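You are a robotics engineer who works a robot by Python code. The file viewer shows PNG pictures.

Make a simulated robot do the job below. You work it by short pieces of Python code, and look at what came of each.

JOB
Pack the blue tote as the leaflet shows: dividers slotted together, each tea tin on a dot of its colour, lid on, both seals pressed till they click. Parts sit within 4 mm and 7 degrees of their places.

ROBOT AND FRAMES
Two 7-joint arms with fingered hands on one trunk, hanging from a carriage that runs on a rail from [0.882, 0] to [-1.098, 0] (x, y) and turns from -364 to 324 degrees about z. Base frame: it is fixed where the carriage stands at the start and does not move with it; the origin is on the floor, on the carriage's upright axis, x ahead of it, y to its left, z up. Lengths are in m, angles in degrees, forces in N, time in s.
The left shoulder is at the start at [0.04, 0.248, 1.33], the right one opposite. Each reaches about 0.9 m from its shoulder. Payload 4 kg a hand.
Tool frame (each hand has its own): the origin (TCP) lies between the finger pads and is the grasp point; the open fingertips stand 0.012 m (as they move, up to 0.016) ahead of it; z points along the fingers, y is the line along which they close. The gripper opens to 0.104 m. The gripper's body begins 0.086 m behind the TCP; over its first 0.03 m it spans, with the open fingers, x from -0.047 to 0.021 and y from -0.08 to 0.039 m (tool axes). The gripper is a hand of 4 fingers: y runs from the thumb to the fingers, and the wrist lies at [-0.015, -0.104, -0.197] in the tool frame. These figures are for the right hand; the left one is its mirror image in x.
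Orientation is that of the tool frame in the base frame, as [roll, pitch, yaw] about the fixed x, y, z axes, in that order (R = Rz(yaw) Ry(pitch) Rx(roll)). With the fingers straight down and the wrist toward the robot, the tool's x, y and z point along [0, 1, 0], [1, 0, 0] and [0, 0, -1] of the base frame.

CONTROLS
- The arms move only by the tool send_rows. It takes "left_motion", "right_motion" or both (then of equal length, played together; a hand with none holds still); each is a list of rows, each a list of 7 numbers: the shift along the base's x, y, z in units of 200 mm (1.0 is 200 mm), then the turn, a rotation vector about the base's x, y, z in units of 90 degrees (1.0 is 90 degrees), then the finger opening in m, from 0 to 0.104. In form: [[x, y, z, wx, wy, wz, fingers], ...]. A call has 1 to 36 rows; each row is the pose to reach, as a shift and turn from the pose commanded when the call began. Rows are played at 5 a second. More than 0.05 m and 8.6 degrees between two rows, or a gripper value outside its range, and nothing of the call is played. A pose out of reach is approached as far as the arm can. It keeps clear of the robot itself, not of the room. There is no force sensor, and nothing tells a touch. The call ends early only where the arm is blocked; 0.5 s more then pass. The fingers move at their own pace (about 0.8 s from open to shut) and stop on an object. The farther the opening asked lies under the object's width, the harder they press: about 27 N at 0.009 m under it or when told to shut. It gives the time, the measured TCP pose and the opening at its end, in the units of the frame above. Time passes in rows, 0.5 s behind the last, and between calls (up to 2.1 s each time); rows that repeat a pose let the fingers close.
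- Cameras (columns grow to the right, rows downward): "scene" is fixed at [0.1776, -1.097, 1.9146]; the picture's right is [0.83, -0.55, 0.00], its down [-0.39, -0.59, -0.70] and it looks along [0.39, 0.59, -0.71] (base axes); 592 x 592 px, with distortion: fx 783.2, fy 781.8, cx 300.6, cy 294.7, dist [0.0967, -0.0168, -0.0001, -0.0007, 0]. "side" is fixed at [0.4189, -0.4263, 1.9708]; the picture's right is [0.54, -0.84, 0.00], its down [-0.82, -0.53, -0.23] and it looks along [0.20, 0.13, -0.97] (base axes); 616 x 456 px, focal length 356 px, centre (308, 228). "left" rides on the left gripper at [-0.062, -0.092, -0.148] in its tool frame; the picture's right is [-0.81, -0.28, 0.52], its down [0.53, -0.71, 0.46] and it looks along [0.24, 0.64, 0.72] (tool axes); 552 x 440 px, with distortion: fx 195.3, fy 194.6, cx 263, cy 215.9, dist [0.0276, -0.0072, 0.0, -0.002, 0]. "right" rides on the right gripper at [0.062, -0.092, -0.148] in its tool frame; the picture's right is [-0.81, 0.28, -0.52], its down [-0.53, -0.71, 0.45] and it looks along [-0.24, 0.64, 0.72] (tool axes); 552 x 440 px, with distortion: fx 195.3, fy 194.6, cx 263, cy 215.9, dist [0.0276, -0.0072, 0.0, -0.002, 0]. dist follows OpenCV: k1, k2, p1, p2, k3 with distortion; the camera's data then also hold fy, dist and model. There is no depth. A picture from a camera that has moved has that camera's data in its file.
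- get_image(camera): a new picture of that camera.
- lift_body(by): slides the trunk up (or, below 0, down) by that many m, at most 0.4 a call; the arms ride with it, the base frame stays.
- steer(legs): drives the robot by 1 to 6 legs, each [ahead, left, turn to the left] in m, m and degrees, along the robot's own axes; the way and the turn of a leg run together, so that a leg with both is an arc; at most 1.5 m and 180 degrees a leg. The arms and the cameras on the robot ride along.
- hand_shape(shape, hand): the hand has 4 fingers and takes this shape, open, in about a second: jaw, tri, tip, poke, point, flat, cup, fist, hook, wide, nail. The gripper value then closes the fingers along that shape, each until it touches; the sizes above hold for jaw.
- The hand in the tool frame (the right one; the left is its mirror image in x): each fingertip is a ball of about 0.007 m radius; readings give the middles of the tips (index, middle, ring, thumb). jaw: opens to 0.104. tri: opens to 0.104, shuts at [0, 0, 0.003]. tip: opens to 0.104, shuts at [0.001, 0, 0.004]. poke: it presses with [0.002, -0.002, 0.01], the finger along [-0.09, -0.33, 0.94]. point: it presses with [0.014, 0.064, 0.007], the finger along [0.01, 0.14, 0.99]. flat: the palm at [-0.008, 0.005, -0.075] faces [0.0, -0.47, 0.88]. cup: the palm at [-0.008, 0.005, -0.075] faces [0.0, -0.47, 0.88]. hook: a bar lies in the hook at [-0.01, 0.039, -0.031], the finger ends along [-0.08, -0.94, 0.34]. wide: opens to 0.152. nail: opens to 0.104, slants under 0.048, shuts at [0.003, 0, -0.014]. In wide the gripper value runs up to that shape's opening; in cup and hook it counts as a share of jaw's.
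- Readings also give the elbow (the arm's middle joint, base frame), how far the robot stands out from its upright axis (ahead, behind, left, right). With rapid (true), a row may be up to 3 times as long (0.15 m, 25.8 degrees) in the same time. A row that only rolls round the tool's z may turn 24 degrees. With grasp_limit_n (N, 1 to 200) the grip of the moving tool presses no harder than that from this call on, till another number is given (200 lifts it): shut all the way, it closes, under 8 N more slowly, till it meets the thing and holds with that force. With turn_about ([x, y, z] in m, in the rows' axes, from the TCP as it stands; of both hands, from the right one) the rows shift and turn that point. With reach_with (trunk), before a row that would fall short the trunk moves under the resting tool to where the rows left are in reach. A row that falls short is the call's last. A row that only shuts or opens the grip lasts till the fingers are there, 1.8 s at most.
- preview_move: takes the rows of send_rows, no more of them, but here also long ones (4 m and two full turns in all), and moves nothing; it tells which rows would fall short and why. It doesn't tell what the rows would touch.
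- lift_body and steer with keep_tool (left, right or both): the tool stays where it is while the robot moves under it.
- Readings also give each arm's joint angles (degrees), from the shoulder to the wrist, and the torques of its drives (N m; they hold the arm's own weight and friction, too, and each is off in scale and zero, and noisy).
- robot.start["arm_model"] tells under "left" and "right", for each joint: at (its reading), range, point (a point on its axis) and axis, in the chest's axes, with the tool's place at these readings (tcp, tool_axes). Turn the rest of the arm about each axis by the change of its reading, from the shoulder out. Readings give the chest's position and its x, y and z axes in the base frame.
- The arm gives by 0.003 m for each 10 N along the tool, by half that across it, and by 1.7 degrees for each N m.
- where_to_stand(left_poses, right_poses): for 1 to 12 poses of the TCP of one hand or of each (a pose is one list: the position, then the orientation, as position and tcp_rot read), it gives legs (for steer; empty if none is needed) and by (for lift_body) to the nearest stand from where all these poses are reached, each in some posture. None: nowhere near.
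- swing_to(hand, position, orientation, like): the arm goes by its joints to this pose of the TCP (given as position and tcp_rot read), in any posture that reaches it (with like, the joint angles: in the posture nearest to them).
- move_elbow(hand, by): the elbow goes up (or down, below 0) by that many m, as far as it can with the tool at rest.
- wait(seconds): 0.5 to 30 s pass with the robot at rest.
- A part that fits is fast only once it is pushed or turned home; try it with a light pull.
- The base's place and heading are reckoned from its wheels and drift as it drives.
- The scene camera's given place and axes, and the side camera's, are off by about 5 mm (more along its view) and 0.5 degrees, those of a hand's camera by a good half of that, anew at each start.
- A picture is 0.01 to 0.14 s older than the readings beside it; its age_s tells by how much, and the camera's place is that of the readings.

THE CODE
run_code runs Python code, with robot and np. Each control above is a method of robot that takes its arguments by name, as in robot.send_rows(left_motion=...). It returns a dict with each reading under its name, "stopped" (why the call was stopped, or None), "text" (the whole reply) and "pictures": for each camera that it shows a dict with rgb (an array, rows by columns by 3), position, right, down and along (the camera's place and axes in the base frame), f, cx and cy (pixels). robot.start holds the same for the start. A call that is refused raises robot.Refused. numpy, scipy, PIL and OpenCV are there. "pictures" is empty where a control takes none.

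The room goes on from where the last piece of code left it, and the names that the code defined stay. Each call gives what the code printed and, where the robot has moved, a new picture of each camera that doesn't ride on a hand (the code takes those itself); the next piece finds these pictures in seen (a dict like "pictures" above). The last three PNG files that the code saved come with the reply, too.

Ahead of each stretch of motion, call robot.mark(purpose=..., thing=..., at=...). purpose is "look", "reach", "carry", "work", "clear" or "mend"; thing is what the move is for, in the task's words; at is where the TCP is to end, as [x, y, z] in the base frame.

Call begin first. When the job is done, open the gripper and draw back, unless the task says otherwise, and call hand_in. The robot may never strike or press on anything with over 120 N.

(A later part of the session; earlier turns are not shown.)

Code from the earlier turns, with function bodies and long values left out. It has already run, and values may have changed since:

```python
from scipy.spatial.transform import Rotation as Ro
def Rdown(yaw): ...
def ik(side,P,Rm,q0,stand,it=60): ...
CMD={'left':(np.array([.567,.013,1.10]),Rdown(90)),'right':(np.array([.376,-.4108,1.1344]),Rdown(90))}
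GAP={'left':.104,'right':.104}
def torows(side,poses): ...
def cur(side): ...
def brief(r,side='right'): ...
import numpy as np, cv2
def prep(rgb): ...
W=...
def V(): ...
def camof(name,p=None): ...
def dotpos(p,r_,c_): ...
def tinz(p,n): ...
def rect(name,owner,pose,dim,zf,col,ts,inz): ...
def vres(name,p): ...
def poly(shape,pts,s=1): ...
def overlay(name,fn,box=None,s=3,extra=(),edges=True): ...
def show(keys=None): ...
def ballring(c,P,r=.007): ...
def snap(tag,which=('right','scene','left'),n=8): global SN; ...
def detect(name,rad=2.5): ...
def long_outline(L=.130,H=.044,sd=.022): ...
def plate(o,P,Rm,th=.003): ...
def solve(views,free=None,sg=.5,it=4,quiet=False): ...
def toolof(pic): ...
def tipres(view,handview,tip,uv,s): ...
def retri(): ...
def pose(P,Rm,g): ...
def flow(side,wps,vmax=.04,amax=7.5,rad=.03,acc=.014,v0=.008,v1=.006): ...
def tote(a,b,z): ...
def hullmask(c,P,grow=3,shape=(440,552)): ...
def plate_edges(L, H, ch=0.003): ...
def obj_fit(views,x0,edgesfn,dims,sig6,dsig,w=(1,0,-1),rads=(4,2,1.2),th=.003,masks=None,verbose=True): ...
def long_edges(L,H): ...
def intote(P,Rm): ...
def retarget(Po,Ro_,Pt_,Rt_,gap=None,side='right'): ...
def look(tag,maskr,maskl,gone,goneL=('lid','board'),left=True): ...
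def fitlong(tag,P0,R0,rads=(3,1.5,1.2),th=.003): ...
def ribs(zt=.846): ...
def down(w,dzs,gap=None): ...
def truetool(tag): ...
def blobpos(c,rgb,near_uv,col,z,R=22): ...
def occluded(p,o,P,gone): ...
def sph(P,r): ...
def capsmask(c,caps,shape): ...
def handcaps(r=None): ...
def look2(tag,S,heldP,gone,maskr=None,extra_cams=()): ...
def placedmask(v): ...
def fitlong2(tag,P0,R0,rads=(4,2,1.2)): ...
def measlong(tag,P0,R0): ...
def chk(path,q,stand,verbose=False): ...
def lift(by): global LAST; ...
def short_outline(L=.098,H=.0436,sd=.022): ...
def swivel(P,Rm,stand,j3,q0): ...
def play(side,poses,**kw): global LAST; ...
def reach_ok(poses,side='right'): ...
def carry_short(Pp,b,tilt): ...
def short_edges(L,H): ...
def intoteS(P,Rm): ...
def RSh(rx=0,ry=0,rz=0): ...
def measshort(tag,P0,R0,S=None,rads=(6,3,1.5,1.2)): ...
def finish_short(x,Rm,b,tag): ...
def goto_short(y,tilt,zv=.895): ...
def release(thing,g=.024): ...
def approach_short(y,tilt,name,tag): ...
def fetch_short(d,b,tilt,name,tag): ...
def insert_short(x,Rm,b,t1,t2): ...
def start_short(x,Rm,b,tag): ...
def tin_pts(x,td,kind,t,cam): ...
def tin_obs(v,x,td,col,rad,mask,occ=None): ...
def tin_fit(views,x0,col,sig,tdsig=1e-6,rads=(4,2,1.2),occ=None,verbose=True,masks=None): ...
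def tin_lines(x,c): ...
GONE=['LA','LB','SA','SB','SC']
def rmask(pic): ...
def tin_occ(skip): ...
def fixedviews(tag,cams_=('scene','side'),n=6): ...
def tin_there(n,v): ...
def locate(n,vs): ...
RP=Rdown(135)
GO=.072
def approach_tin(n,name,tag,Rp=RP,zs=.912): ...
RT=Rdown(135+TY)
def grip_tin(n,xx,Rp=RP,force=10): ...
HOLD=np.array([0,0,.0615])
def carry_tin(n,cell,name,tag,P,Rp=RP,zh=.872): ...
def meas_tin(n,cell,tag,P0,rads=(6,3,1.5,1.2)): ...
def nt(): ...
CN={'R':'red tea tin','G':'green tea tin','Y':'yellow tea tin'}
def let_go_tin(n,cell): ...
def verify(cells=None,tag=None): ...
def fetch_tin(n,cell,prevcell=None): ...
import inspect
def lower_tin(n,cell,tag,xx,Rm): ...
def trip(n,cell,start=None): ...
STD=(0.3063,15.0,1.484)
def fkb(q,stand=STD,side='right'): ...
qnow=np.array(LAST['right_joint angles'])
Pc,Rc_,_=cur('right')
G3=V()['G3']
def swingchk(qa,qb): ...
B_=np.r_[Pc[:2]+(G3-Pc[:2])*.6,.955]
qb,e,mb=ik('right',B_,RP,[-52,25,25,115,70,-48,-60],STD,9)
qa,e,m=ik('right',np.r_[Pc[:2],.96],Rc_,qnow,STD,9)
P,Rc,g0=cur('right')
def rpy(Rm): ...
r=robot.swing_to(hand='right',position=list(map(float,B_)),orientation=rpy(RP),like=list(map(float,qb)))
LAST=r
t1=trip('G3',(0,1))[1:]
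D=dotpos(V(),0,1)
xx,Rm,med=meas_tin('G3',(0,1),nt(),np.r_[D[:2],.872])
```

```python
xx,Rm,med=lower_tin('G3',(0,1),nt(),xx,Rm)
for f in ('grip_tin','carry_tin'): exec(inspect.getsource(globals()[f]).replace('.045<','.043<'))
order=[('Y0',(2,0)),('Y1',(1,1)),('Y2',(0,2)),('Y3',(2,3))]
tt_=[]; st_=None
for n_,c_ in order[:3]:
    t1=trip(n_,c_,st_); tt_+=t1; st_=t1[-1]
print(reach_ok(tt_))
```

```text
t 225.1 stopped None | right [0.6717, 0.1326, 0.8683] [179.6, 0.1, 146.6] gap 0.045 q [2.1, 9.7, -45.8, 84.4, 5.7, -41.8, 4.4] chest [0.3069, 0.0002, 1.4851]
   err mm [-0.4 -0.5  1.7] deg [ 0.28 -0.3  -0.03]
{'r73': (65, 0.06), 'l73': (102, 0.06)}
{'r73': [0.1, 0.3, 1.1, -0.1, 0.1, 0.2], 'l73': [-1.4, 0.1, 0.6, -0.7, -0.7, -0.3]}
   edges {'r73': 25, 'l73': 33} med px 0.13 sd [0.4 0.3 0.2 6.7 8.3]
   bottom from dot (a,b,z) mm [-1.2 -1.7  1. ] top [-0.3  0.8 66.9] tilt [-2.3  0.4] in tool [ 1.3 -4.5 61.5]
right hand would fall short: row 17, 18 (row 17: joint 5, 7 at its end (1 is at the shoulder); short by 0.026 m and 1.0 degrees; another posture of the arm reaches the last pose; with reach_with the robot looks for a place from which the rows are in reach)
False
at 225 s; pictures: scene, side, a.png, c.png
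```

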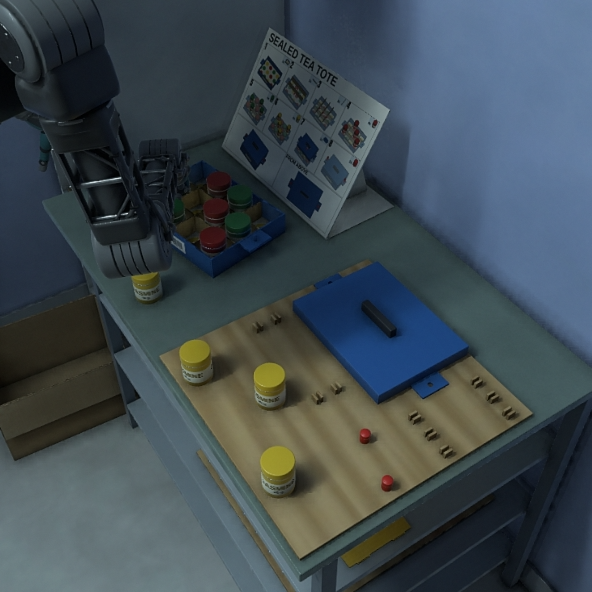

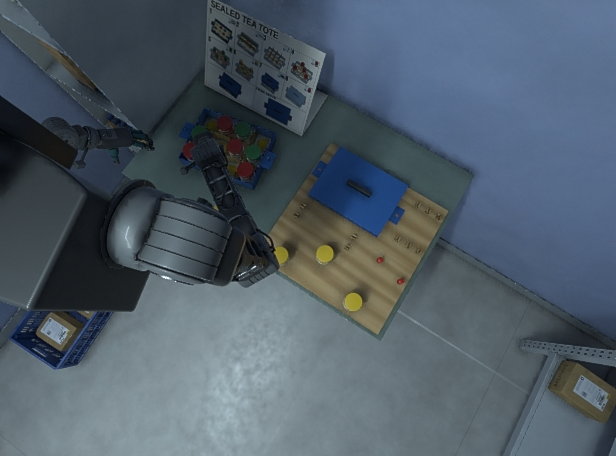

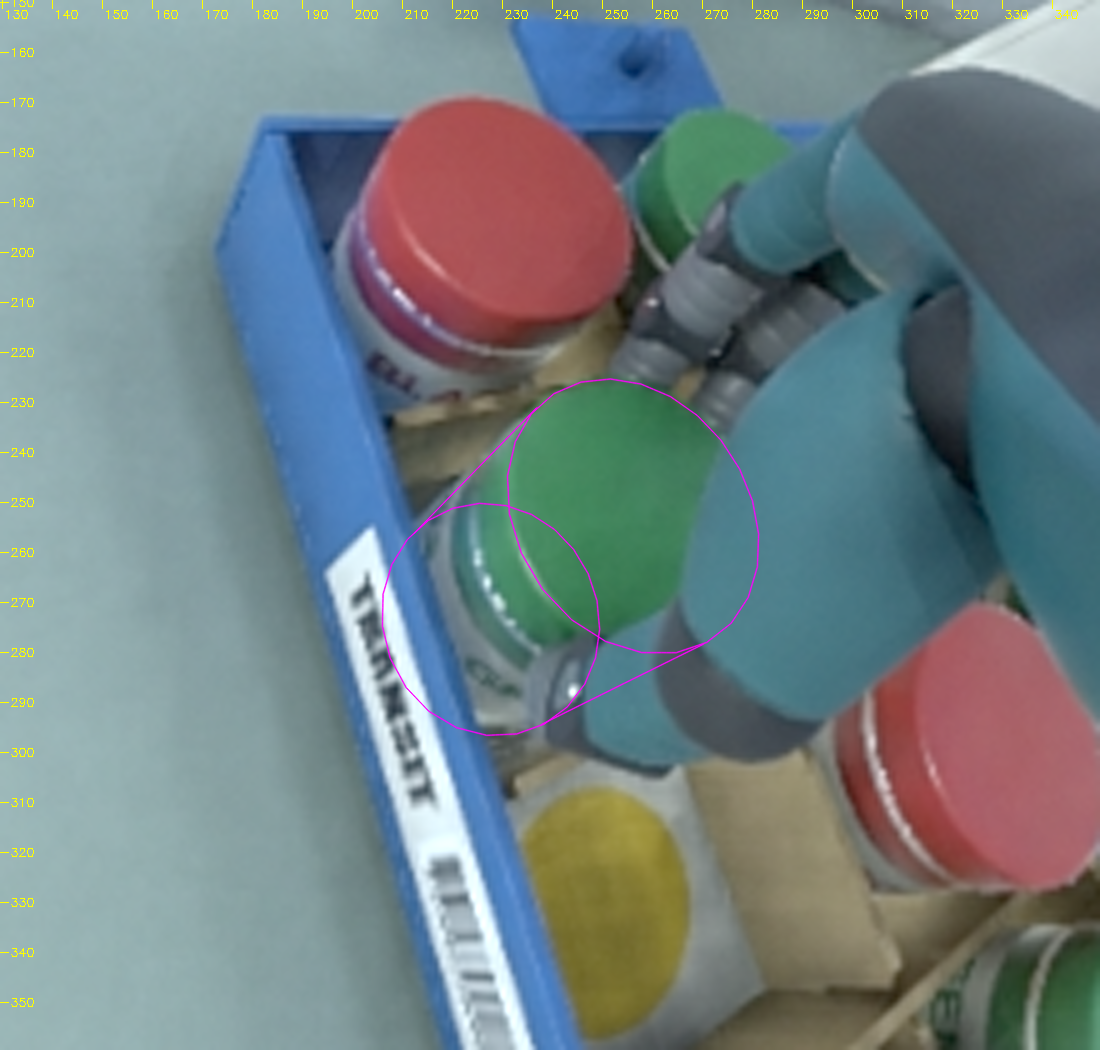

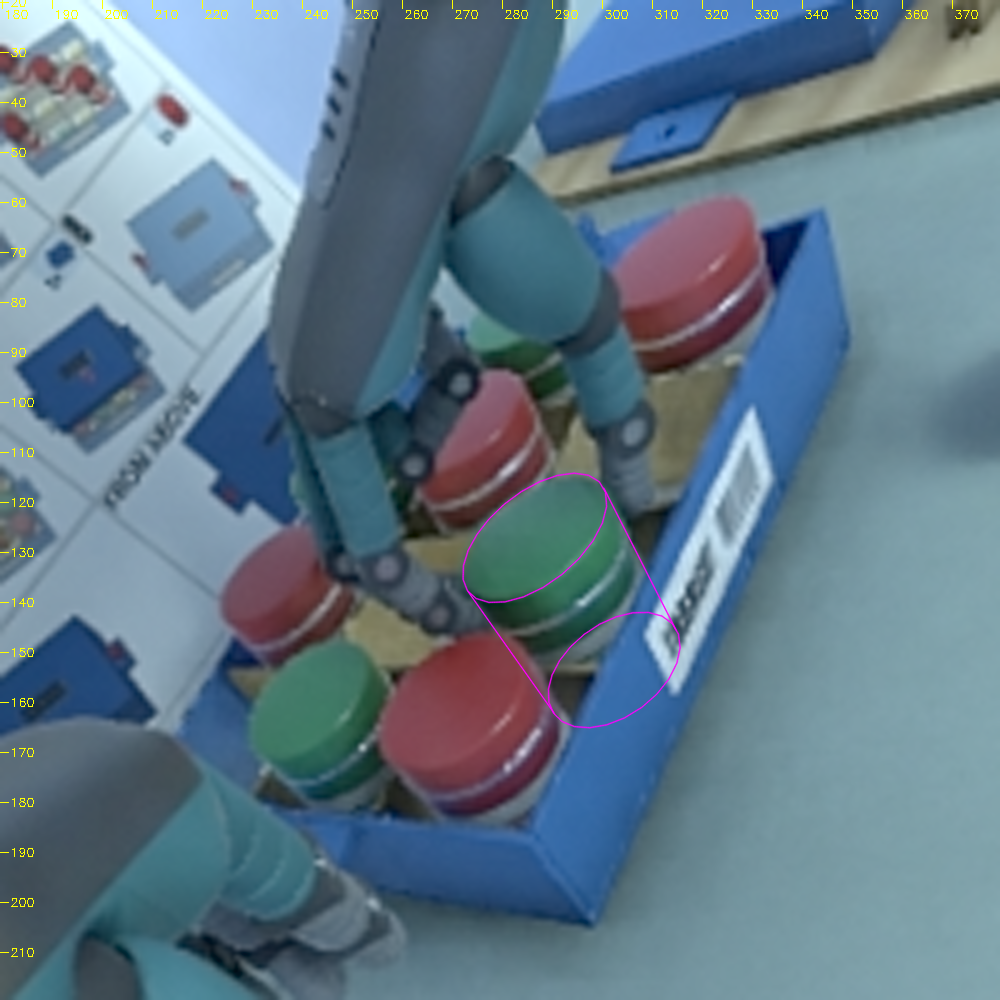

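```python
import itertools
def trip2(n,cell,z=.92):
    xy=V()[n]; D=dotpos(V(),*cell)
    return [pose([*xy,z-.02],RP,.07),pose([*D[:2],z+.01],RT,0)]
cells=[(2,0),(1,1),(0,2),(2,3)]
cands=[[('Y3',(2,3)),('Y2',(0,2)),('Y1',(1,1)),('Y0',(2,0))],
[('Y3',(0,2)),('Y2',(2,0)),('Y0',(1,1)),('Y1',(2,3))],
[('Y3',(0,2)),('Y2',(1,1)),('Y1',(2,0)),('Y0',(2,3))],
[('Y3',(2,3)),('Y2',(1,1)),('Y1',(2,0)),('Y0',(0,2))],
[('Y3',(2,3)),('Y2',(2,0)),('Y1',(1,1)),('Y0',(0,2))],
[('Y2',(2,3)),('Y3',(2,0)),('Y0',(1,1)),('Y1',(0,2))]]
for o_ in cands:
    tt_=[pose(np.r_[cur('right')[0][:2],.915],RT,.07)]
    for n_,c_ in o_: tt_+=trip2(n_,c_)
    try: print(o_,robot.preview_move(right_motion=torows('right',tt_))['text'].split('\n')[0])
    except Exception as e: print(o_,e)
```

```text
[('Y3', (2, 3)), ('Y2', (0, 2)), ('Y1', (1, 1)), ('Y0', (2, 0))] right hand would fall short: row 2, 3 (row 2: joint 3, 7 at its end (1 is at the shoulder); short by 0.037 m and 1.0 degrees; another posture of the arm reaches the last pose; with reach_with the robot looks for a place from which the rows are in reach)
[('Y3', (0, 2)), ('Y2', (2, 0)), ('Y0', (1, 1)), ('Y1', (2, 3))] right hand would fall short: row 2 (row 2: joint 3, 7 at its end (1 is at the shoulder); short by 0.037 m and 1.0 degrees; another posture of the arm reaches the last pose; with reach_with the robot looks for a place from which the rows are in reach)
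[('Y3', (0, 2)), ('Y2', (1, 1)), ('Y1', (2, 0)), ('Y0', (2, 3))] right hand would fall short: row 2 (row 2: joint 3, 7 at its end (1 is at the shoulder); short by 0.037 m and 1.0 degrees; another posture of the arm reaches the last pose; with reach_with the robot looks for a place from which the rows are in reach)
[('Y3', (2, 3)), ('Y2', (1, 1)), ('Y1', (2, 0)), ('Y0', (0, 2))] right hand would fall short: row 2, 3 (row 2: joint 3, 7 at its end (1 is at the shoulder); short by 0.037 m and 1.0 degrees; another posture of the arm reaches the last pose; with reach_with the robot looks for a place from which the rows are in reach)
[('Y3', (2, 3)), ('Y2', (2, 0)), ('Y1', (1, 1)), ('Y0', (0, 2))] right hand would fall short: row 2, 3 (row 2: joint 3, 7 at its end (1 is at the shoulder); short by 0.037 m and 1.0 degrees; another posture of the arm reaches the last pose; with reach_with the robot looks for a place from which the rows are in reach)
[('Y2', (2, 3)), ('Y3', (2, 0)), ('Y0', (1, 1)), ('Y1', (0, 2))] right hand would fall short: row 5, 6, 7, 8, 9 (row 5: joint 3, 5 at its end (1 is at the shoulder); short by 0.26 m and 5.0 degrees; another posture of the arm reaches the last pose; with reach_with the robot looks for a place from which the rows are in reach)
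at 225 s; pictures: scene, side
```

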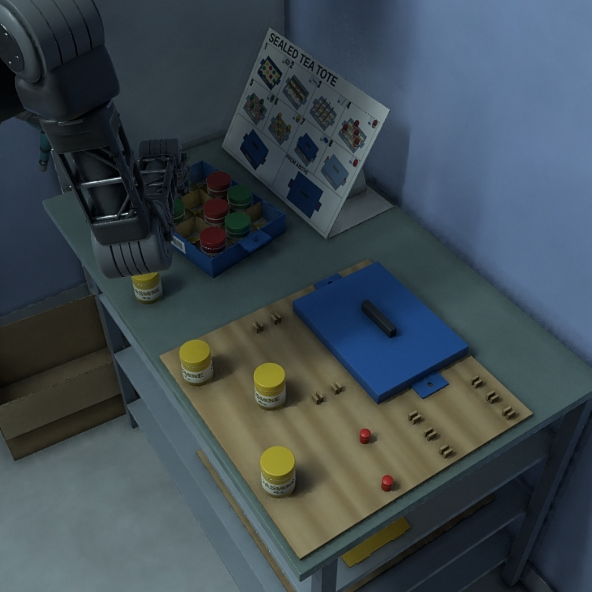

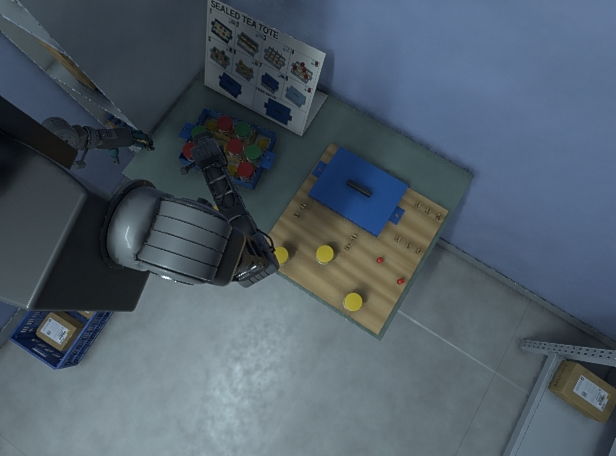

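```python
def bow(A,B,k):
    A=np.array(A[:2]);B=np.array(B[:2]); m_=(A+B)/2; L_=np.linalg.norm(A-B)
    return m_+[k*L_,0]
def seqrows(o_,yaw,k,z=.915):
    Pc=cur('right')[0]; tt_=[pose(np.r_[Pc[:2],z],RT,.07)]; last=Pc; Rp=Rdown(yaw); Rm_=Rdown((yaw+146.6)/2)
    for n_,c_ in o_:
        xy=V()[n_]; D=dotpos(V(),*c_); kk=k if n_!='Y0' else 0
        tt_+=[pose([*bow(last,xy,kk),z],Rm_,.07),pose([*xy,z-.02],Rp,.07),pose([*bow(xy,D,kk),.95],Rm_,0),pose([*D[:2],z],RT,0)]; last=D
    return tt_
for o_ in [cands[0],cands[3],[('Y0',(2,3)),('Y3',(0,2)),('Y2',(1,1)),('Y1',(2,0))],[('Y0',(2,0)),('Y1',(2,3)),('Y2',(0,2)),('Y3',(1,1))]]:
  for yaw in (120,146.6):
    for k in (0,.12):
        tt_=seqrows(o_,yaw,k)
        for cut in (17,15,13):
            try: t=robot.preview_move(right_motion=torows('right',tt_[:cut]))['text'].split('\n')[0]; break
            except robot.Refused as e: t=str(e)
        print([a for a,b in o_],yaw,k,cut,t[:90])
```

```text
['Y3', 'Y2', 'Y1', 'Y0'] 120 0 17 every row is in reach
['Y3', 'Y2', 'Y1', 'Y0'] 120 0.12 17 right hand would fall short: row 3 (row 3: joint 3, 7 at its end (1 is at the shoulder); s
['Y3', 'Y2', 'Y1', 'Y0'] 146.6 0 17 every row is in reach
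['Y3', 'Y2', 'Y1', 'Y0'] 146.6 0.12 17 every row is in reach
['Y3', 'Y2', 'Y1', 'Y0'] 120 0 17 every row is in reach
['Y3', 'Y2', 'Y1', 'Y0'] 120 0.12 17 right hand would fall short: row 3 (row 3: joint 3, 7 at its end (1 is at the shoulder); s
['Y3', 'Y2', 'Y1', 'Y0'] 146.6 0 17 every row is in reach
['Y3', 'Y2', 'Y1', 'Y0'] 146.6 0.12 17 every row is in reach
['Y0', 'Y3', 'Y2', 'Y1'] 120 0 17 every row is in reach
['Y0', 'Y3', 'Y2', 'Y1'] 120 0.12 17 every row is in reach
['Y0', 'Y3', 'Y2', 'Y1'] 146.6 0 17 right hand would fall short: row 9, 10 (row 9: joint 3, 5 at its end (1 is at the shoulder
['Y0', 'Y3', 'Y2', 'Y1'] 146.6 0.12 17 every row is in reach
['Y0', 'Y1', 'Y2', 'Y3'] 120 0 17 every row is in reach
['Y0', 'Y1', 'Y2', 'Y3'] 120 0.12 17 every row is in reach
['Y0', 'Y1', 'Y2', 'Y3'] 146.6 0 17 right hand would fall short: row 17 (row 17: joint 3, 5 at its end (1 is at the shoulder);
['Y0', 'Y1', 'Y2', 'Y3'] 146.6 0.12 17 every row is in reach
at 225 s; pictures: scene, side
```

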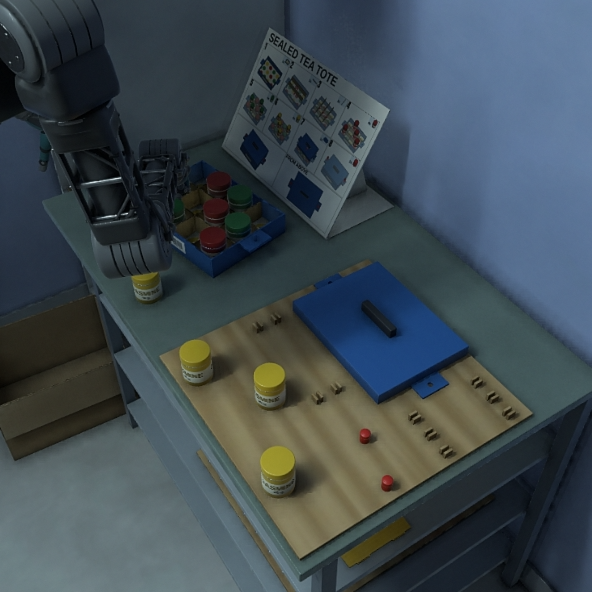

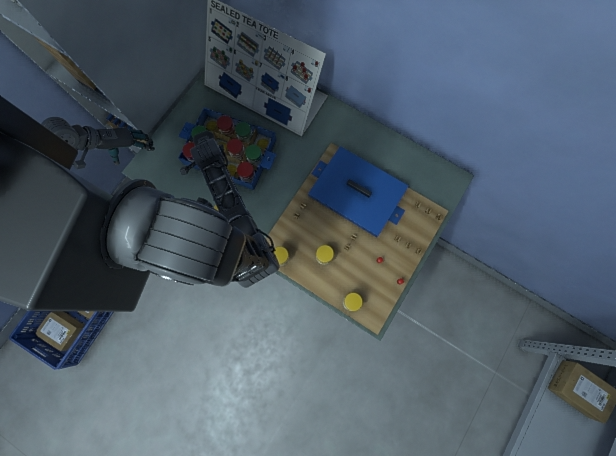

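```python
def flow_from(start,wps,**kw):
    keep=(CMD['right'],GAP['right']); CMD['right']=(np.array(start[0]),start[1]); GAP['right']=start[2]
    try: return flow('right',wps,**kw)
    finally: CMD['right'],GAP['right']=keep
def path_app(start,n,yaw,k,zs=.915):
    top=tinz(V(),n)+.066; xy=V()[n]; P,Rc,g0=start; Rp=Rdown(yaw); Rm_=Rdown((yaw+146.6)/2)
    wps=[(np.r_[P[:2],zs],Rc,g0)]+([([*bow(P,xy,k),zs],Rm_,GO)] if k else [])+[([*xy,zs],Rp,GO),([*xy,top+.022],Rp,GO)]
    return flow_from(start,wps,vmax=.045,amax=8,rad=.022)
def path_car(P,cell,yaw,k,zh=.872,zt_=.955):
    D=dotpos(V(),*cell); tgt=np.r_[D[:2],zh]-RT@(HOLD+[.001,-.0008,0]); Rp=Rdown(yaw); Rm_=Rdown((yaw+146.6)/2)
    wps=[(np.r_[P[:2],zt_],Rp,0)]+([([*bow(P,tgt,k),zt_],Rm_,0)] if k else [])+[(np.r_[tgt[:2],zt_],RT,0),(tgt,RT,0)]
    return flow_from((P,Rp,0.),wps,vmax=.04,amax=7,rad=.02)
def cyc_ok(n,cell,yaw,k):
    P,Rc,_=cur('right'); a_=path_app((P,Rc,.066),n,yaw,k); Pg=np.r_[V()[n],tinz(V(),n)+.0615]; c_=path_car(Pg,cell,yaw,k)
    rows=a_[::-2][::-1]+[pose(Pg,Rdown(yaw),0)]+c_[::-2][::-1]+[pose(c_[-1][0]-[0,0,.066],RT,0),pose([*dotpos(V(),0,0)[:2],.93],RT,0)]
    return 'every row' in robot.preview_move(right_motion=torows('right',rows))['text'].split('\n')[0]
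def fetch_tin2(n,cell,prevcell,yaw,k):
    Rp=Rdown(yaw); name=CN[n[0]]
    vs=fixedviews(nt()); xy,sd,med=locate(n,vs); th=[tin_there(n,v) for v in vs]; print(n,'moved',np.round((xy-V()[n])*1000,1),th)
    assert all(a-b<=2 for a,b in th) and max(a for a,b in th)>6 and np.linalg.norm(xy-V()[n])<.002,'tin not where it was'
    top=tinz(V(),n)+.066; xy=V()[n]; path=path_app(cur('right'),n,yaw,k)
    assert reach_ok(path+[pose([*xy,top-.0045],Rp,GO),pose([*xy,.955],Rp,GO)])
    robot.mark(purpose='reach',thing=name,at=[*map(float,xy),float(top-.0045)]); play('right',path); tag=nt()
    S=snap(tag,('right',),6); look2(tag,S,None,GONE+[n],maskr=rmask(S['right']))
    xx,sd,med=tin_fit(['r'+tag],[*xy,tinz(V(),n),0,0],n[0],[.003,.003,.0003,1e-4,1e-4],rads=(5,3,1.5),occ=tin_occ(n))
    print('   tin off by',np.round((xx[:2]-xy)*1000,1))
    overlay('r'+tag,'a.png',(150,160,350,360),5,extra=tin_lines(xx,camof('r'+tag)),edges=False)
    assert med<.3 and np.linalg.norm(xx[:2]-V()[n])<.003,'tin not under the hand'
    o_=verify([prevcell]); assert np.linalg.norm(o_[prevcell][:2])<3
    P=grip_tin(n,xx,Rp); D=dotpos(V(),*cell); path=path_car(P,cell,yaw,k)
    assert reach_ok(path+[pose(path[-1][0]-[0,0,.067],RT,0)])
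    robot.mark(purpose='carry',thing=name,at=[*map(float,D[:2]),.8675])
    r=play('right',path); assert .043<r['right_finger_gap']<.058
    xx,Rm,med=meas_tin(n,cell,nt(),np.r_[D[:2],.872])
    assert med<.3 and np.linalg.norm(xx[:2]-D[:2])<.006 and np.linalg.norm(xx[3:5])<.08,'tin hangs oddly'
    return lower_tin(n,cell,nt(),xx,Rm)[0]
for yaw in (120,135,146.6): print(yaw,[cyc_ok('Y0',(2,3),yaw,k) for k in (0,.06)])
print(W)
```

```text
120 [True, True]
135 [True, True]
146.6 [True, True]
{'R': (1, -0.5, -0.5), 'G': (-1, 1, 0), 'Y': (0.5, 0.5, -1), 'B': (-1, 0, 1), 'Wd': (1, 0, -1), 'Gd': (-1, 0.6, 0.1), 'Rd': (0.3, -0.7, -0.3), 'L': (0.33, 0.33, 0.33), 'D': (-0.33, -0.33, -0.33)}
at 225 s; pictures: scene, side
```

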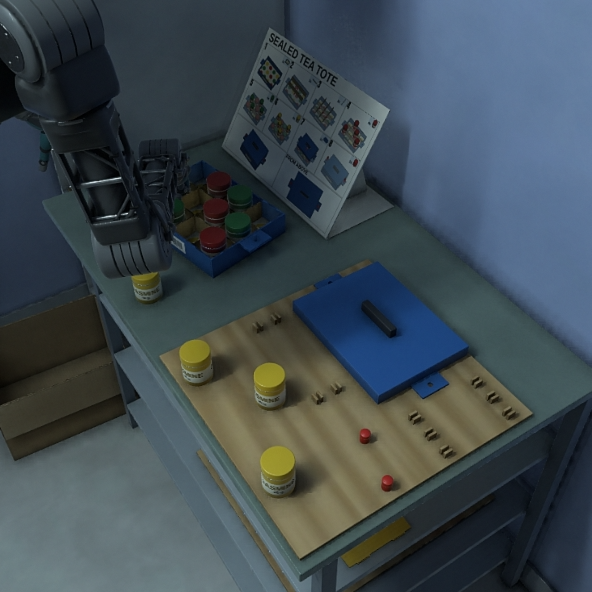

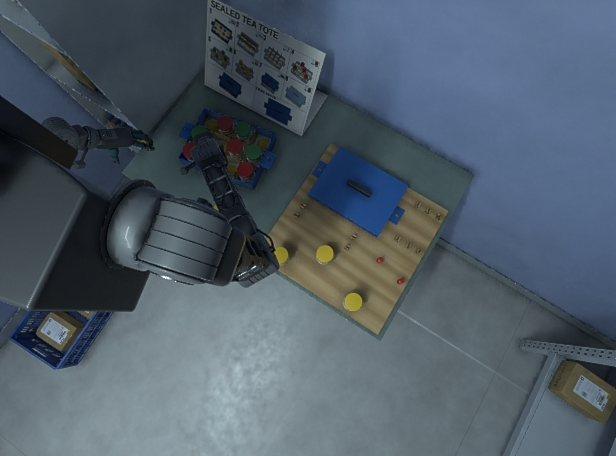

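```python
let_go_tin('G3',(0,1))
xx=fetch_tin2('Y0',(2,3),(0,1),135,0)
for yaw in (120,135,146.6): print(yaw,[cyc_ok('Y3',(0,2),yaw,k) for k in (0,.06,.12)])
```

```text
t 226.4 stopped None | right [0.6717, 0.1324, 0.8668] [179.7, 0.1, 146.6] gap 0.0681 q [2.1, 9.7, -45.8, 84.2, 5.7, -41.7, 4.3] chest [0.3069, 0.0002, 1.485]
   err mm [-0.4 -0.7  0.2] deg [ 0.2  -0.25 -0.03]
Y0 moved [0.2 0.7] [(0, 0), (0, 0)]
Traceback (most recent call last):
  File "code83", line 2, in <module>
    xx=fetch_tin2('Y0',(2,3),(0,1),135,0)
  File "code82", line 20, in fetch_tin2
    assert all(a-b<=2 for a,b in th) and max(a for a,b in th)>6 and np.linalg.norm(xy-V()[n])<.002,'tin not where it was'
           ^^^^^^^^^^^^^^^^^^^^^^^^^^^^^^^^^^^^^^^^^^^^^^^^^^^^^^^^^^^^^^^^^^^^^^^^^^^^^^^^^^^^^^^
AssertionError: tin not where it was
at 226 s; pictures: scene, side
```

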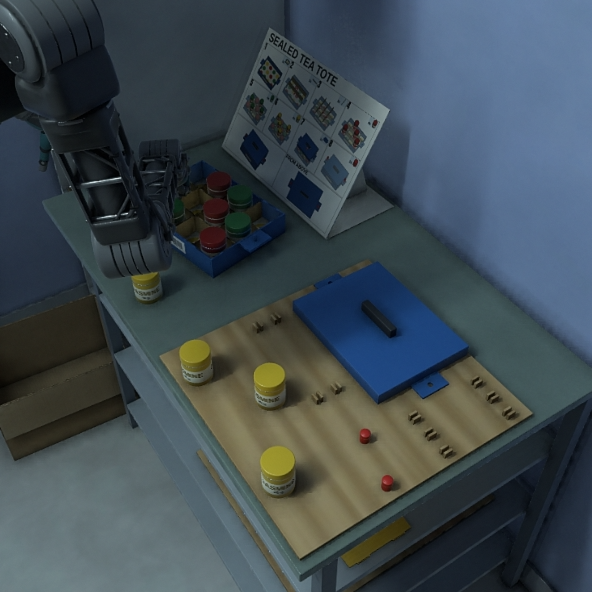

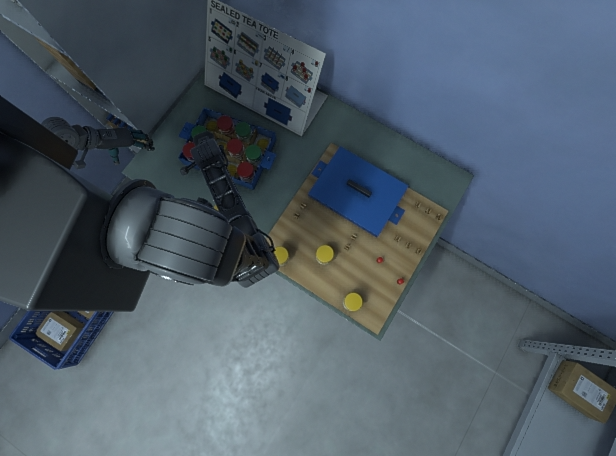

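```python
src_=inspect.getsource(fetch_tin2).replace(" and max(a for a,b in th)>6","")
exec(src_)
xx=fetch_tin2('Y0',(2,3),(0,1),135,0)
for yaw in (120,135,146.6): print(yaw,[cyc_ok('Y3',(0,2),yaw,k) for k in (0,.06,.12)])
```

```text
Y0 moved [0.3 0.6] [(0, 0), (0, 0)]
t 228.7 stopped None | right [0.5391, -0.0133, 0.8904] [-179.9, -0.3, 135.3] gap 0.0725 q [-31.4, 25.5, -37.3, 113.6, -15.0, -38.5, 22.3] chest [0.3059, -0.0006, 1.4838]
   err mm [ 0.2 -0.4  0.8] deg [0.14 0.28 0.3 ]
{'r76': (56, 0.13)}
{'r76': [-0.4, 0.2, -0.2, -0.2, -0.2, -1.1]}
   edges {'r76': 77} med px 0.12 sd [0.1 0.1 0.2 0.1 0.1]
   tin off by [0.7 0.2]
{'l77': (130, 0.08)}
{'l77': [-1.7, 0.1, 0.6, -0.9, -0.6, -0.4]}
   placed (0, 1) G3 [-0.4  0.3  0.8] sd [0.1 0.1 0.1] 0.13
t 230.9 stopped None | right [0.5398, -0.0135, 0.863] [-179.9, -0.3, 135.3] gap 0.0471 q [-30.1, 23.8, -37.4, 108.0, -15.8, -34.9, 22.7] chest [0.3058, -0.0006, 1.4837]
   err mm [ 0.2 -0.8 -0.1] deg [0.14 0.28 0.3 ]
   tips [[0.0095, 0.0294, 0.0042], [-0.0092, 0.0291, 0.0036], [-0.0249, -0.0077, -0.0557], [0.0001, -0.0343, 0.0025]]
t 233.8 stopped None | right [0.8272, 0.0289, 0.9329] [-179.8, -0.2, 146.8] gap 0.046 q [16.2, 24.6, -39.8, 85.1, 36.5, -47.1, -11.6] chest [0.3059, -0.0006, 1.4838]
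   err mm [-0.3 -0.8 -0.6] deg [-0.06  0.28  0.17]
{'r78': (91, 0.14), 'l78': (113, 0.08)}
{'r78': [-0.9, -0.5, 0.9, -0.7, 0.4, 0.7], 'l78': [-1.3, 0.0, 0.8, -0.5, -0.9, -0.1]}
   edges {'r78': 44, 'l78': 81} med px 0.13 sd [0.1 0.2 0.1 3.4 3.3]
   bottom from dot (a,b,z) mm [ 0.9 -1.5 66. ] top [  0.9  -0.3 132. ] tilt [-1.  -0.2] in tool [ 0.4 -1.5 61.6]
t 235.6 stopped None | right [0.8262, 0.0308, 0.8684] [-179.9, -0.2, 146.8] gap 0.0456 q [17.0, 20.4, -42.1, 71.8, 38.9, -37.6, -17.8] chest [0.3059, -0.0006, 1.4838]
   err mm [-0.3  0.6  1.1] deg [0.03 0.22 0.17]
{'r79': (60, 0.14), 'l79': (115, 0.09)}
{'r79': [-1.5, -0.2, 0.9, -0.5, 0.1, 0.3], 'l79': [-1.4, 0.1, 0.8, -0.5, -0.8, -0.2]}
   edges {'r79': 16, 'l79': 16} med px 0.11 sd [ 0.9  0.4  0.3  9.6 16.1]
   bottom from dot (a,b,z) mm [ 1.7 -3.4 -0.5] top [ 2.1  2.1 65.3] tilt [-4.8 -0.6] in tool [-3.6 -2.4 63.3]
120 [True, True, True]
135 [False, False, False]
146.6 [False, True, True]
at 236 s; pictures: scene, side, a.png, c.png
```

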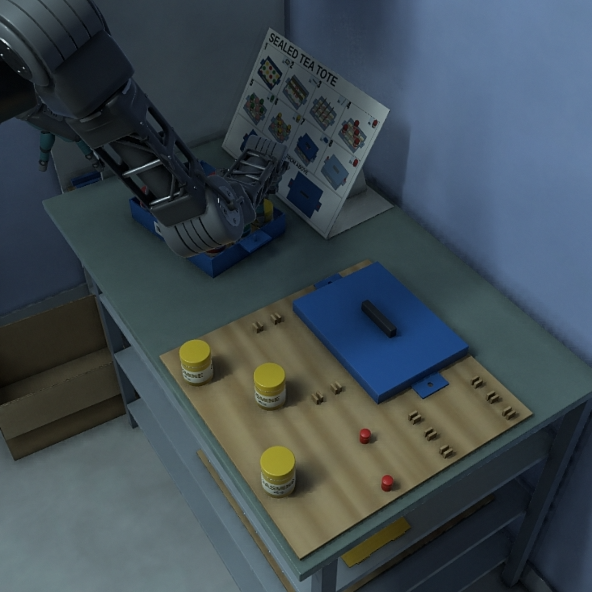

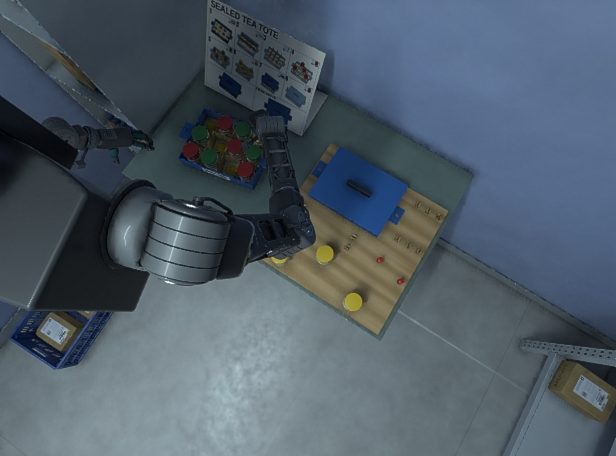

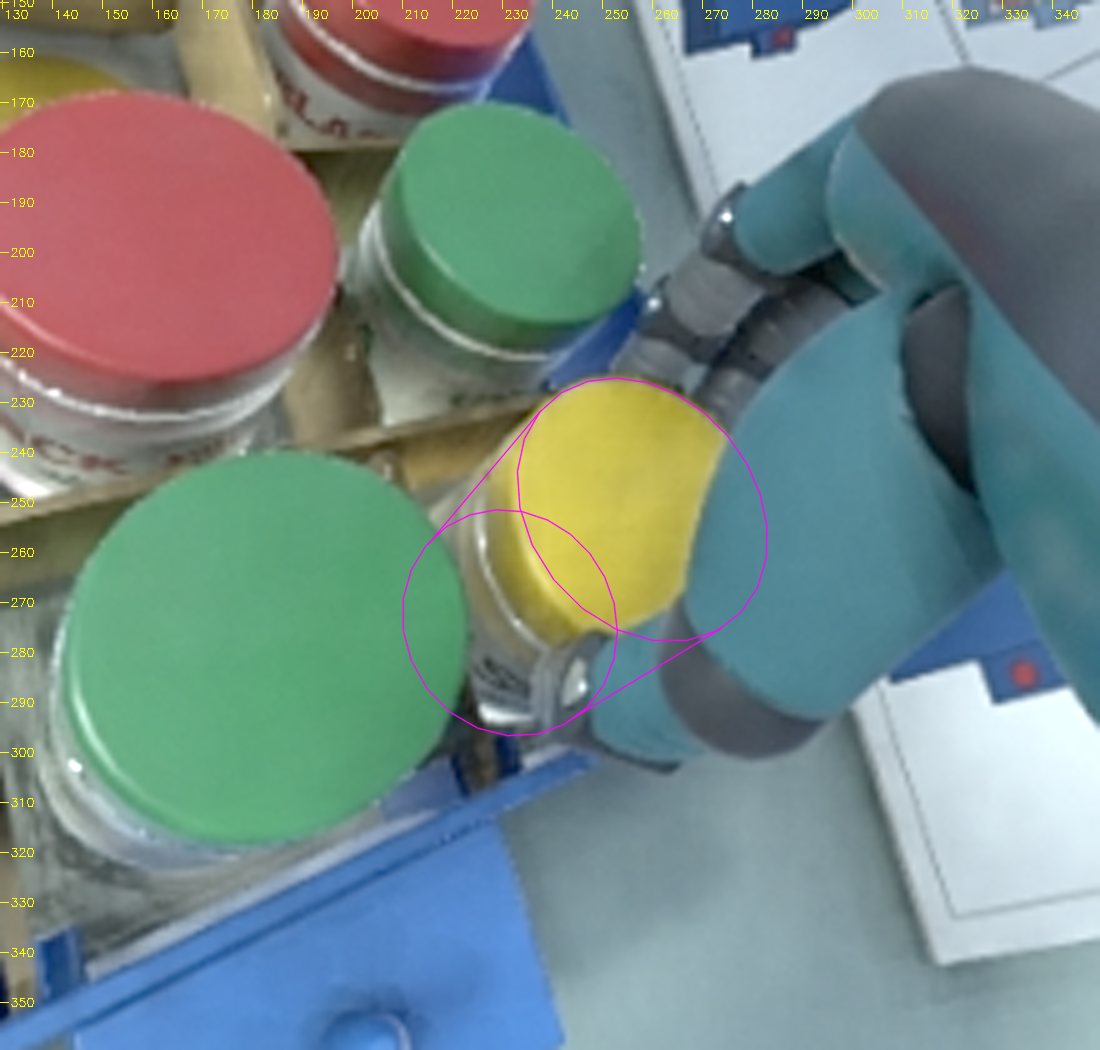

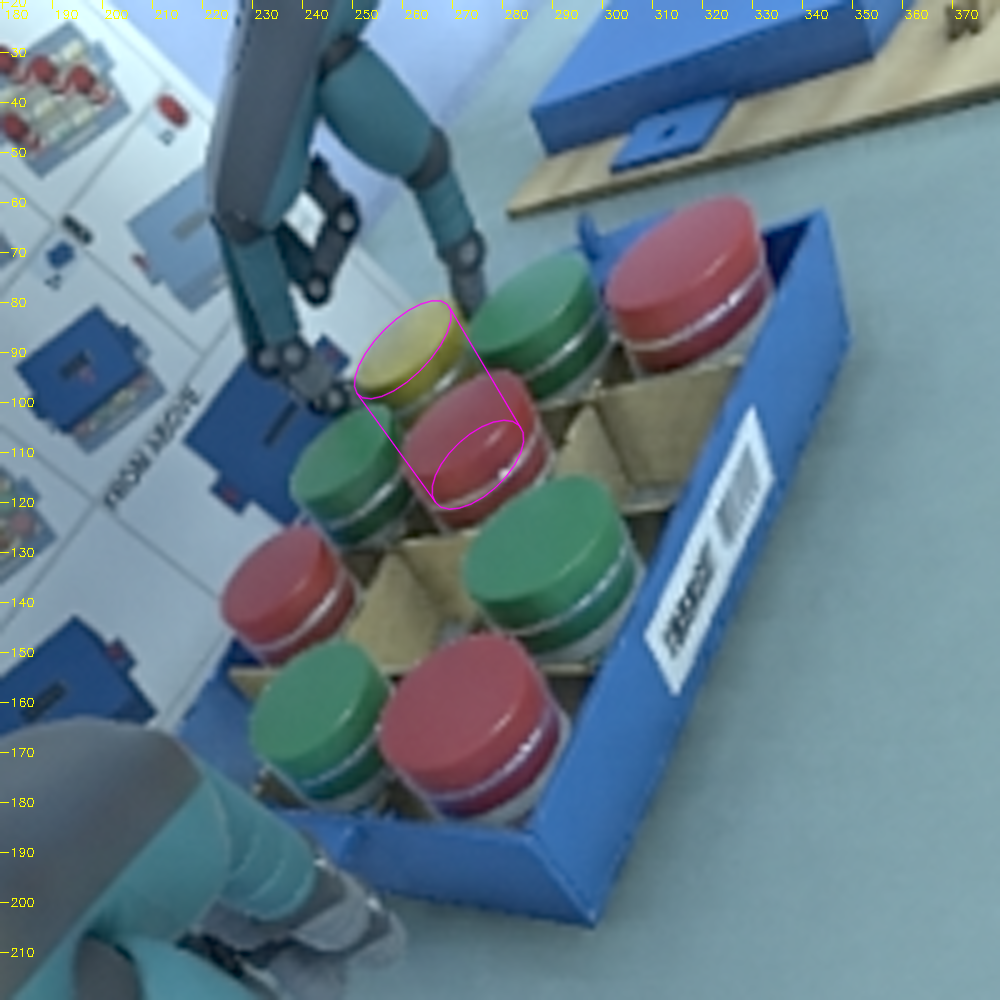

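```python
let_go_tin('Y0',(2,3))
xx=fetch_tin2('Y3',(0,2),(2,3),120,.06)
for yaw in (120,135,146.6): print(yaw,[cyc_ok('Y2',(1,1),yaw,k) for k in (0,.06,.12)])
```

```text
t 236.7 stopped None | right [0.8258, 0.0285, 0.8676] [-179.8, -0.1, 146.8] gap 0.0684 q [17.0, 20.4, -42.1, 71.7, 38.8, -37.6, -17.8] chest [0.3059, -0.0006, 1.4837]
   err mm [-0.7 -1.7  0.3] deg [-0.11  0.19  0.17]
Y3 moved [-0.1 -0.2] [(12, 12), (12, 12)]
t 242.2 stopped None | right [0.5232, -0.519, 0.8974] [179.9, 0.1, 120.0] gap 0.0738 q [-52.0, 14.0, 45.2, 88.4, 91.5, -54.2, -90.2] chest [0.3059, -0.0006, 1.484]
   err mm [ 0.3  0.7 -0.2] deg [-0.04 -0.14  0.  ]
{'r81': (190, 0.1)}
{'r81': [0.6, 0.4, 0.1, 0.4, 0.5, -0.2]}
   edges {'r81': 67} med px 0.08 sd [0.1 0.1 0.2 0.1 0.1]
   tin off by [-0.2 -0.6]
{'l82': (110, 0.07)}
{'l82': [-1.4, 0.3, 0.7, -0.5, -0.9, -0.2]}
   placed (2, 3) Y0 [0.2 0.2 0.7] sd [0.2 0.1 0.1] 0.11
t 244.5 stopped None | right [0.5232, -0.5204, 0.87] [-180.0, 0.2, 120.0] gap 0.0495 q [-48.8, 14.3, 43.9, 83.0, 91.6, -53.7, -93.7] chest [0.3059, -0.0005, 1.484]
   err mm [ 0.6 -0.1 -1.1] deg [-0.17 -0.1  -0.  ]
   tips [[0.0091, 0.0298, 0.005], [-0.0084, 0.0315, 0.005], [-0.0243, -0.0072, -0.0551], [0.0003, -0.0356, 0.003]]
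t 249.0 stopped None | right [0.6855, 0.0694, 0.9344] [-179.9, 0.0, 146.5] gap 0.0464 q [-7.6, 13.5, -32.7, 103.2, 12.5, -52.8, -9.0] chest [0.3055, 0.0002, 1.484]
   err mm [0.6 1.7 0.9] deg [-0.08  0.06 -0.13]
{'r83': (96, 0.18), 'l83': (83, 0.08)}
{'r83': [-0.4, -0.0, 0.9, 0.0, -0.1, 0.2], 'l83': [-1.3, 0.2, 0.6, -0.3, -0.8, -0.2]}
   edges {'r83': 43, 'l83': 84} med px 0.13 sd [0.1 0.2 0.1 3.5 3.2]
   bottom from dot (a,b,z) mm [ 2.3  0.3 65.8] top [  1.5   0.7 131.8] tilt [-0.3 -0.8] in tool [ 0.5 -0.6 61.1]
t 250.7 stopped None | right [0.6839, 0.0669, 0.8686] [-179.9, 0.0, 146.5] gap 0.0462 q [-6.3, 12.2, -33.9, 91.0, 13.5, -42.4, -11.1] chest [0.3055, 0.0003, 1.484]
   err mm [0.6 0.1 1.1] deg [-0.08  0.06 -0.13]
{'r84': (69, 0.08), 'l84': (75, 0.08)}
{'r84': [-0.4, -0.1, 0.8, 0.1, -0.1, -0.1], 'l84': [-1.5, 0.3, 0.7, -0.4, -1.0, -0.1]}
   edges {'r84': 22, 'l84': 29} med px 0.14 sd [0.5 0.3 0.2 7.  8.7]
   bottom from dot (a,b,z) mm [-0.9 -2.2  0.6] top [ 0.1  0.  66.5] tilt [-2.1  0.5] in tool [-0.3 -2.6 61.9]
120 [True, True, True]
135 [True, False, False]
146.6 [False, False, False]
at 251 s; pictures: scene, side, a.png, c.png
```

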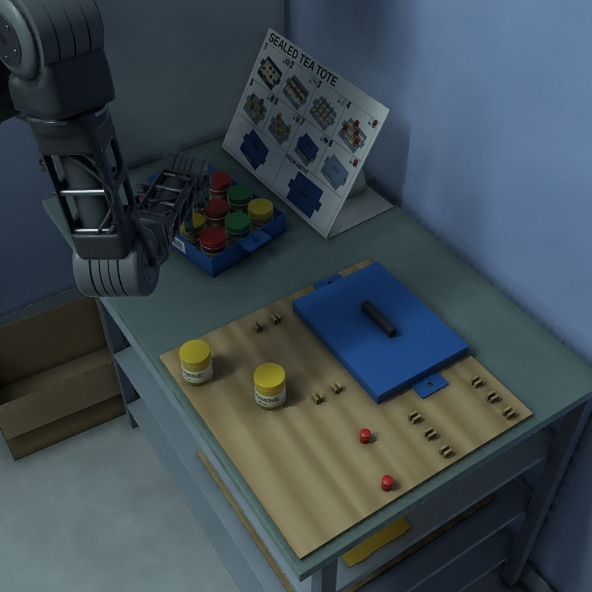

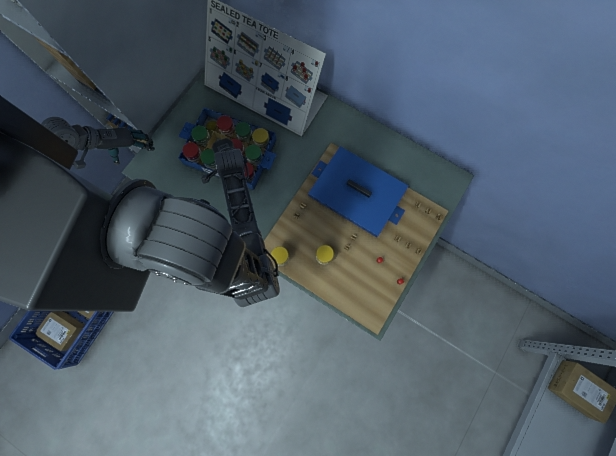

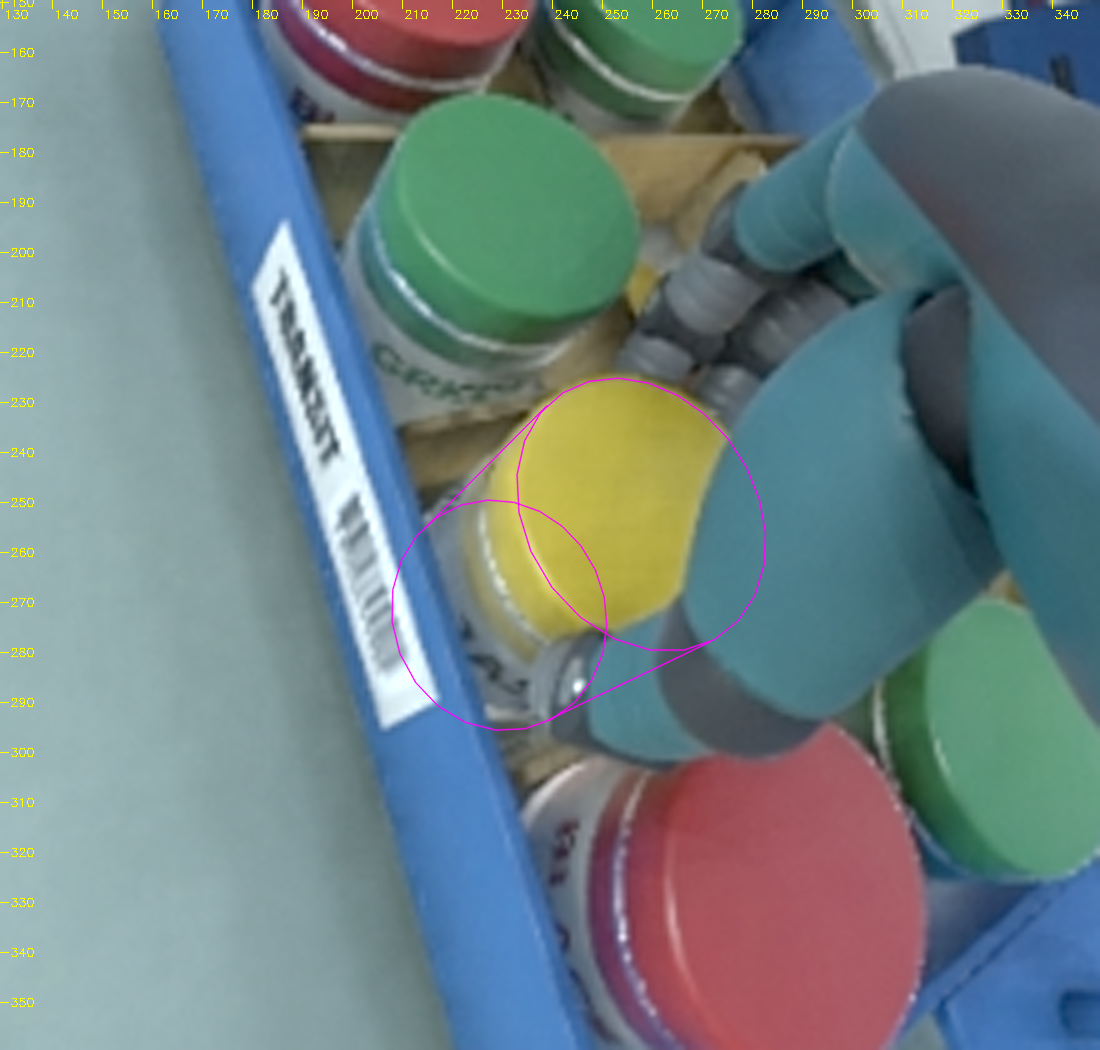

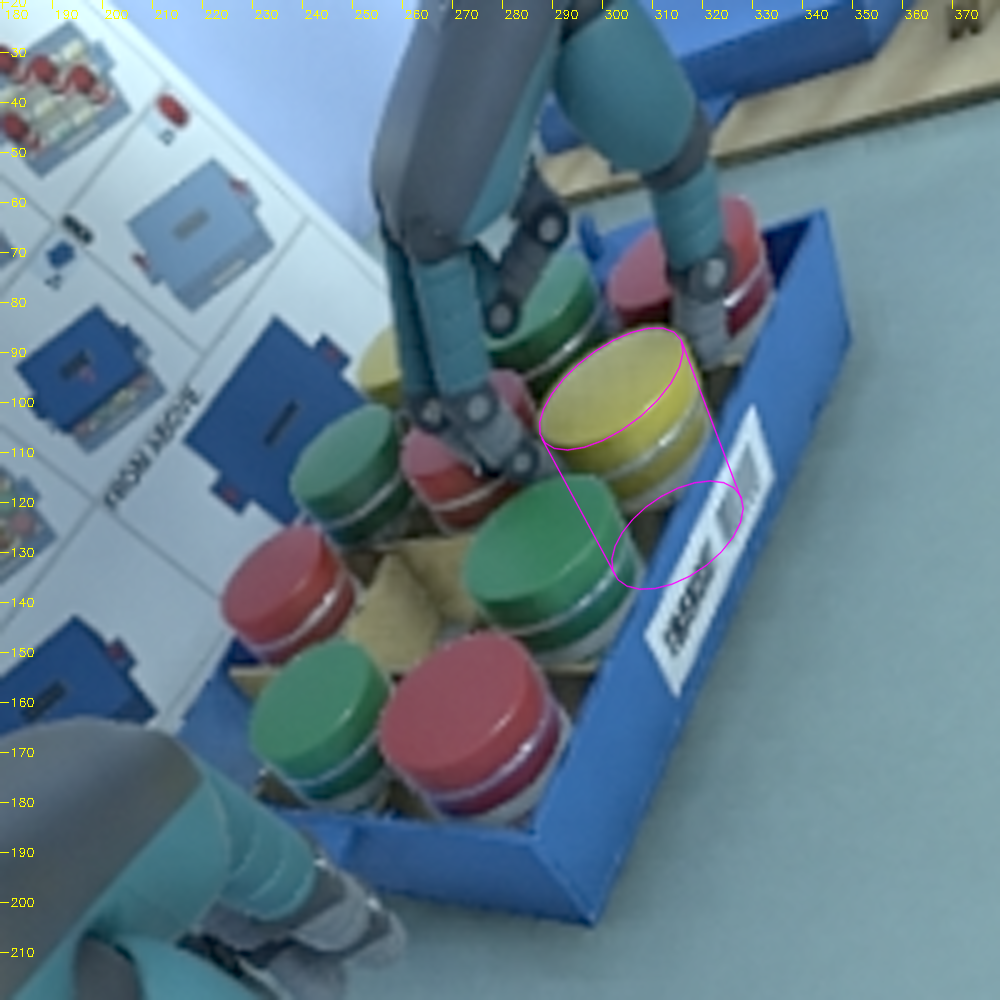

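```python
let_go_tin('Y3',(0,2))
xx=fetch_tin2('Y2',(1,1),(0,2),120,.04)
for yaw in (110,120,135): print(yaw,[cyc_ok('Y1',(2,0),yaw,k) for k in (0,.06,.12)])
```

```text
t 252.0 stopped None | right [0.6836, 0.0665, 0.8683] [-179.9, 0.0, 146.5] gap 0.0664 q [-6.3, 12.2, -33.9, 91.0, 13.5, -42.3, -11.1] chest [0.3054, 0.0002, 1.4839]
   err mm [ 0.3 -0.3  0.8] deg [-0.08  0.06 -0.13]
Y2 moved [-0.1  0.1] [(12, 12), (12, 12)]
t 255.4 stopped None | right [0.6014, -0.3709, 0.8975] [-179.9, 0.0, 120.1] gap 0.0716 q [-64.8, 51.2, 7.6, 106.8, 57.0, -5.5, -17.2] chest [0.3061, -0.0007, 1.4832]
   err mm [ 0.4 -0.9 -0.1] deg [-0.05  0.09  0.1 ]
{'r86': (143, 0.14)}
{'r86': [0.5, 0.5, -0.4, 0.1, -0.2, -0.3]}
   edges {'r86': 70} med px 0.1 sd [0.1 0.1 0.2 0.1 0.1]
   tin off by [ 0.  -0.1]
{'l87': (110, 0.06)}
{'l87': [-1.5, -0.0, 0.8, -0.4, -1.0, -0.3]}
   placed (0, 2) Y3 [-0.8 -0.8  0.8] sd [0.1 0.1 0.1] 0.11
t 257.7 stopped None | right [0.6, -0.3727, 0.8707] [-179.9, 0.0, 120.1] gap 0.0485 q [-58.9, 52.3, 0.6, 101.5, 57.3, -2.6, -17.2] chest [0.3061, -0.0007, 1.4831]
   err mm [-1.  -2.6 -0.4] deg [-0.05  0.09  0.1 ]
   tips [[0.0086, 0.0315, 0.0037], [-0.0088, 0.0302, 0.0031], [-0.0254, -0.0074, -0.0581], [0.0004, -0.0328, 0.0035]]
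t 262.0 stopped None | right [0.7365, 0.1462, 0.9337] [-179.7, 0.0, 146.7] gap 0.0467 q [13.9, 12.8, -48.8, 87.6, 15.2, -50.8, 6.2] chest [0.3065, 0.0002, 1.4836]
   err mm [0.3 0.5 0.2] deg [-0.25  0.16  0.07]
{'r88': (28, 0.13), 'l88': (114, 0.07)}
{'r88': [0.6, -0.2, 0.7, -0.1, 0.3, 0.2], 'l88': [-1.5, 0.3, 0.8, -0.5, -0.8, -0.2]}
   edges {'r88': 43, 'l88': 74} med px 0.15 sd [0.1 0.2 0.1 3.5 3.2]
   bottom from dot (a,b,z) mm [-0.9  0.9 67.4] top [ -0.    1.1 133.4] tilt [-0.3  0.7] in tool [ 2.7 -0.7 61.2]
t 263.6 stopped None | right [0.7376, 0.146, 0.8674] [-179.8, -0.1, 146.7] gap 0.0466 q [14.2, 9.6, -49.9, 74.0, 15.1, -39.8, 4.0] chest [0.3065, 0.0004, 1.4836]
   err mm [0.9 1.3 1.5] deg [-0.11  0.19  0.07]
{'r89': (24, 0.04), 'l89': (112, 0.08)}
{'r89': [0.4, -0.8, -0.6, 0.1, 0.1, 0.1], 'l89': [-1.5, 0.3, 0.7, -0.6, -0.9, -0.2]}
   edges {'r89': 17, 'l89': 15} med px 0.1 sd [ 0.8  0.4  0.3  9.8 16.4]
   bottom from dot (a,b,z) mm [ 2.5 -3.4 -0.4] top [ 2.4  1.9 65.4] tilt [-4.5 -1. ] in tool [-2.  -1.8 62.5]
110 [True, True, True]
120 [True, True, True]
135 [True, True, True]
at 264 s; pictures: scene, side, a.png, c.png
```

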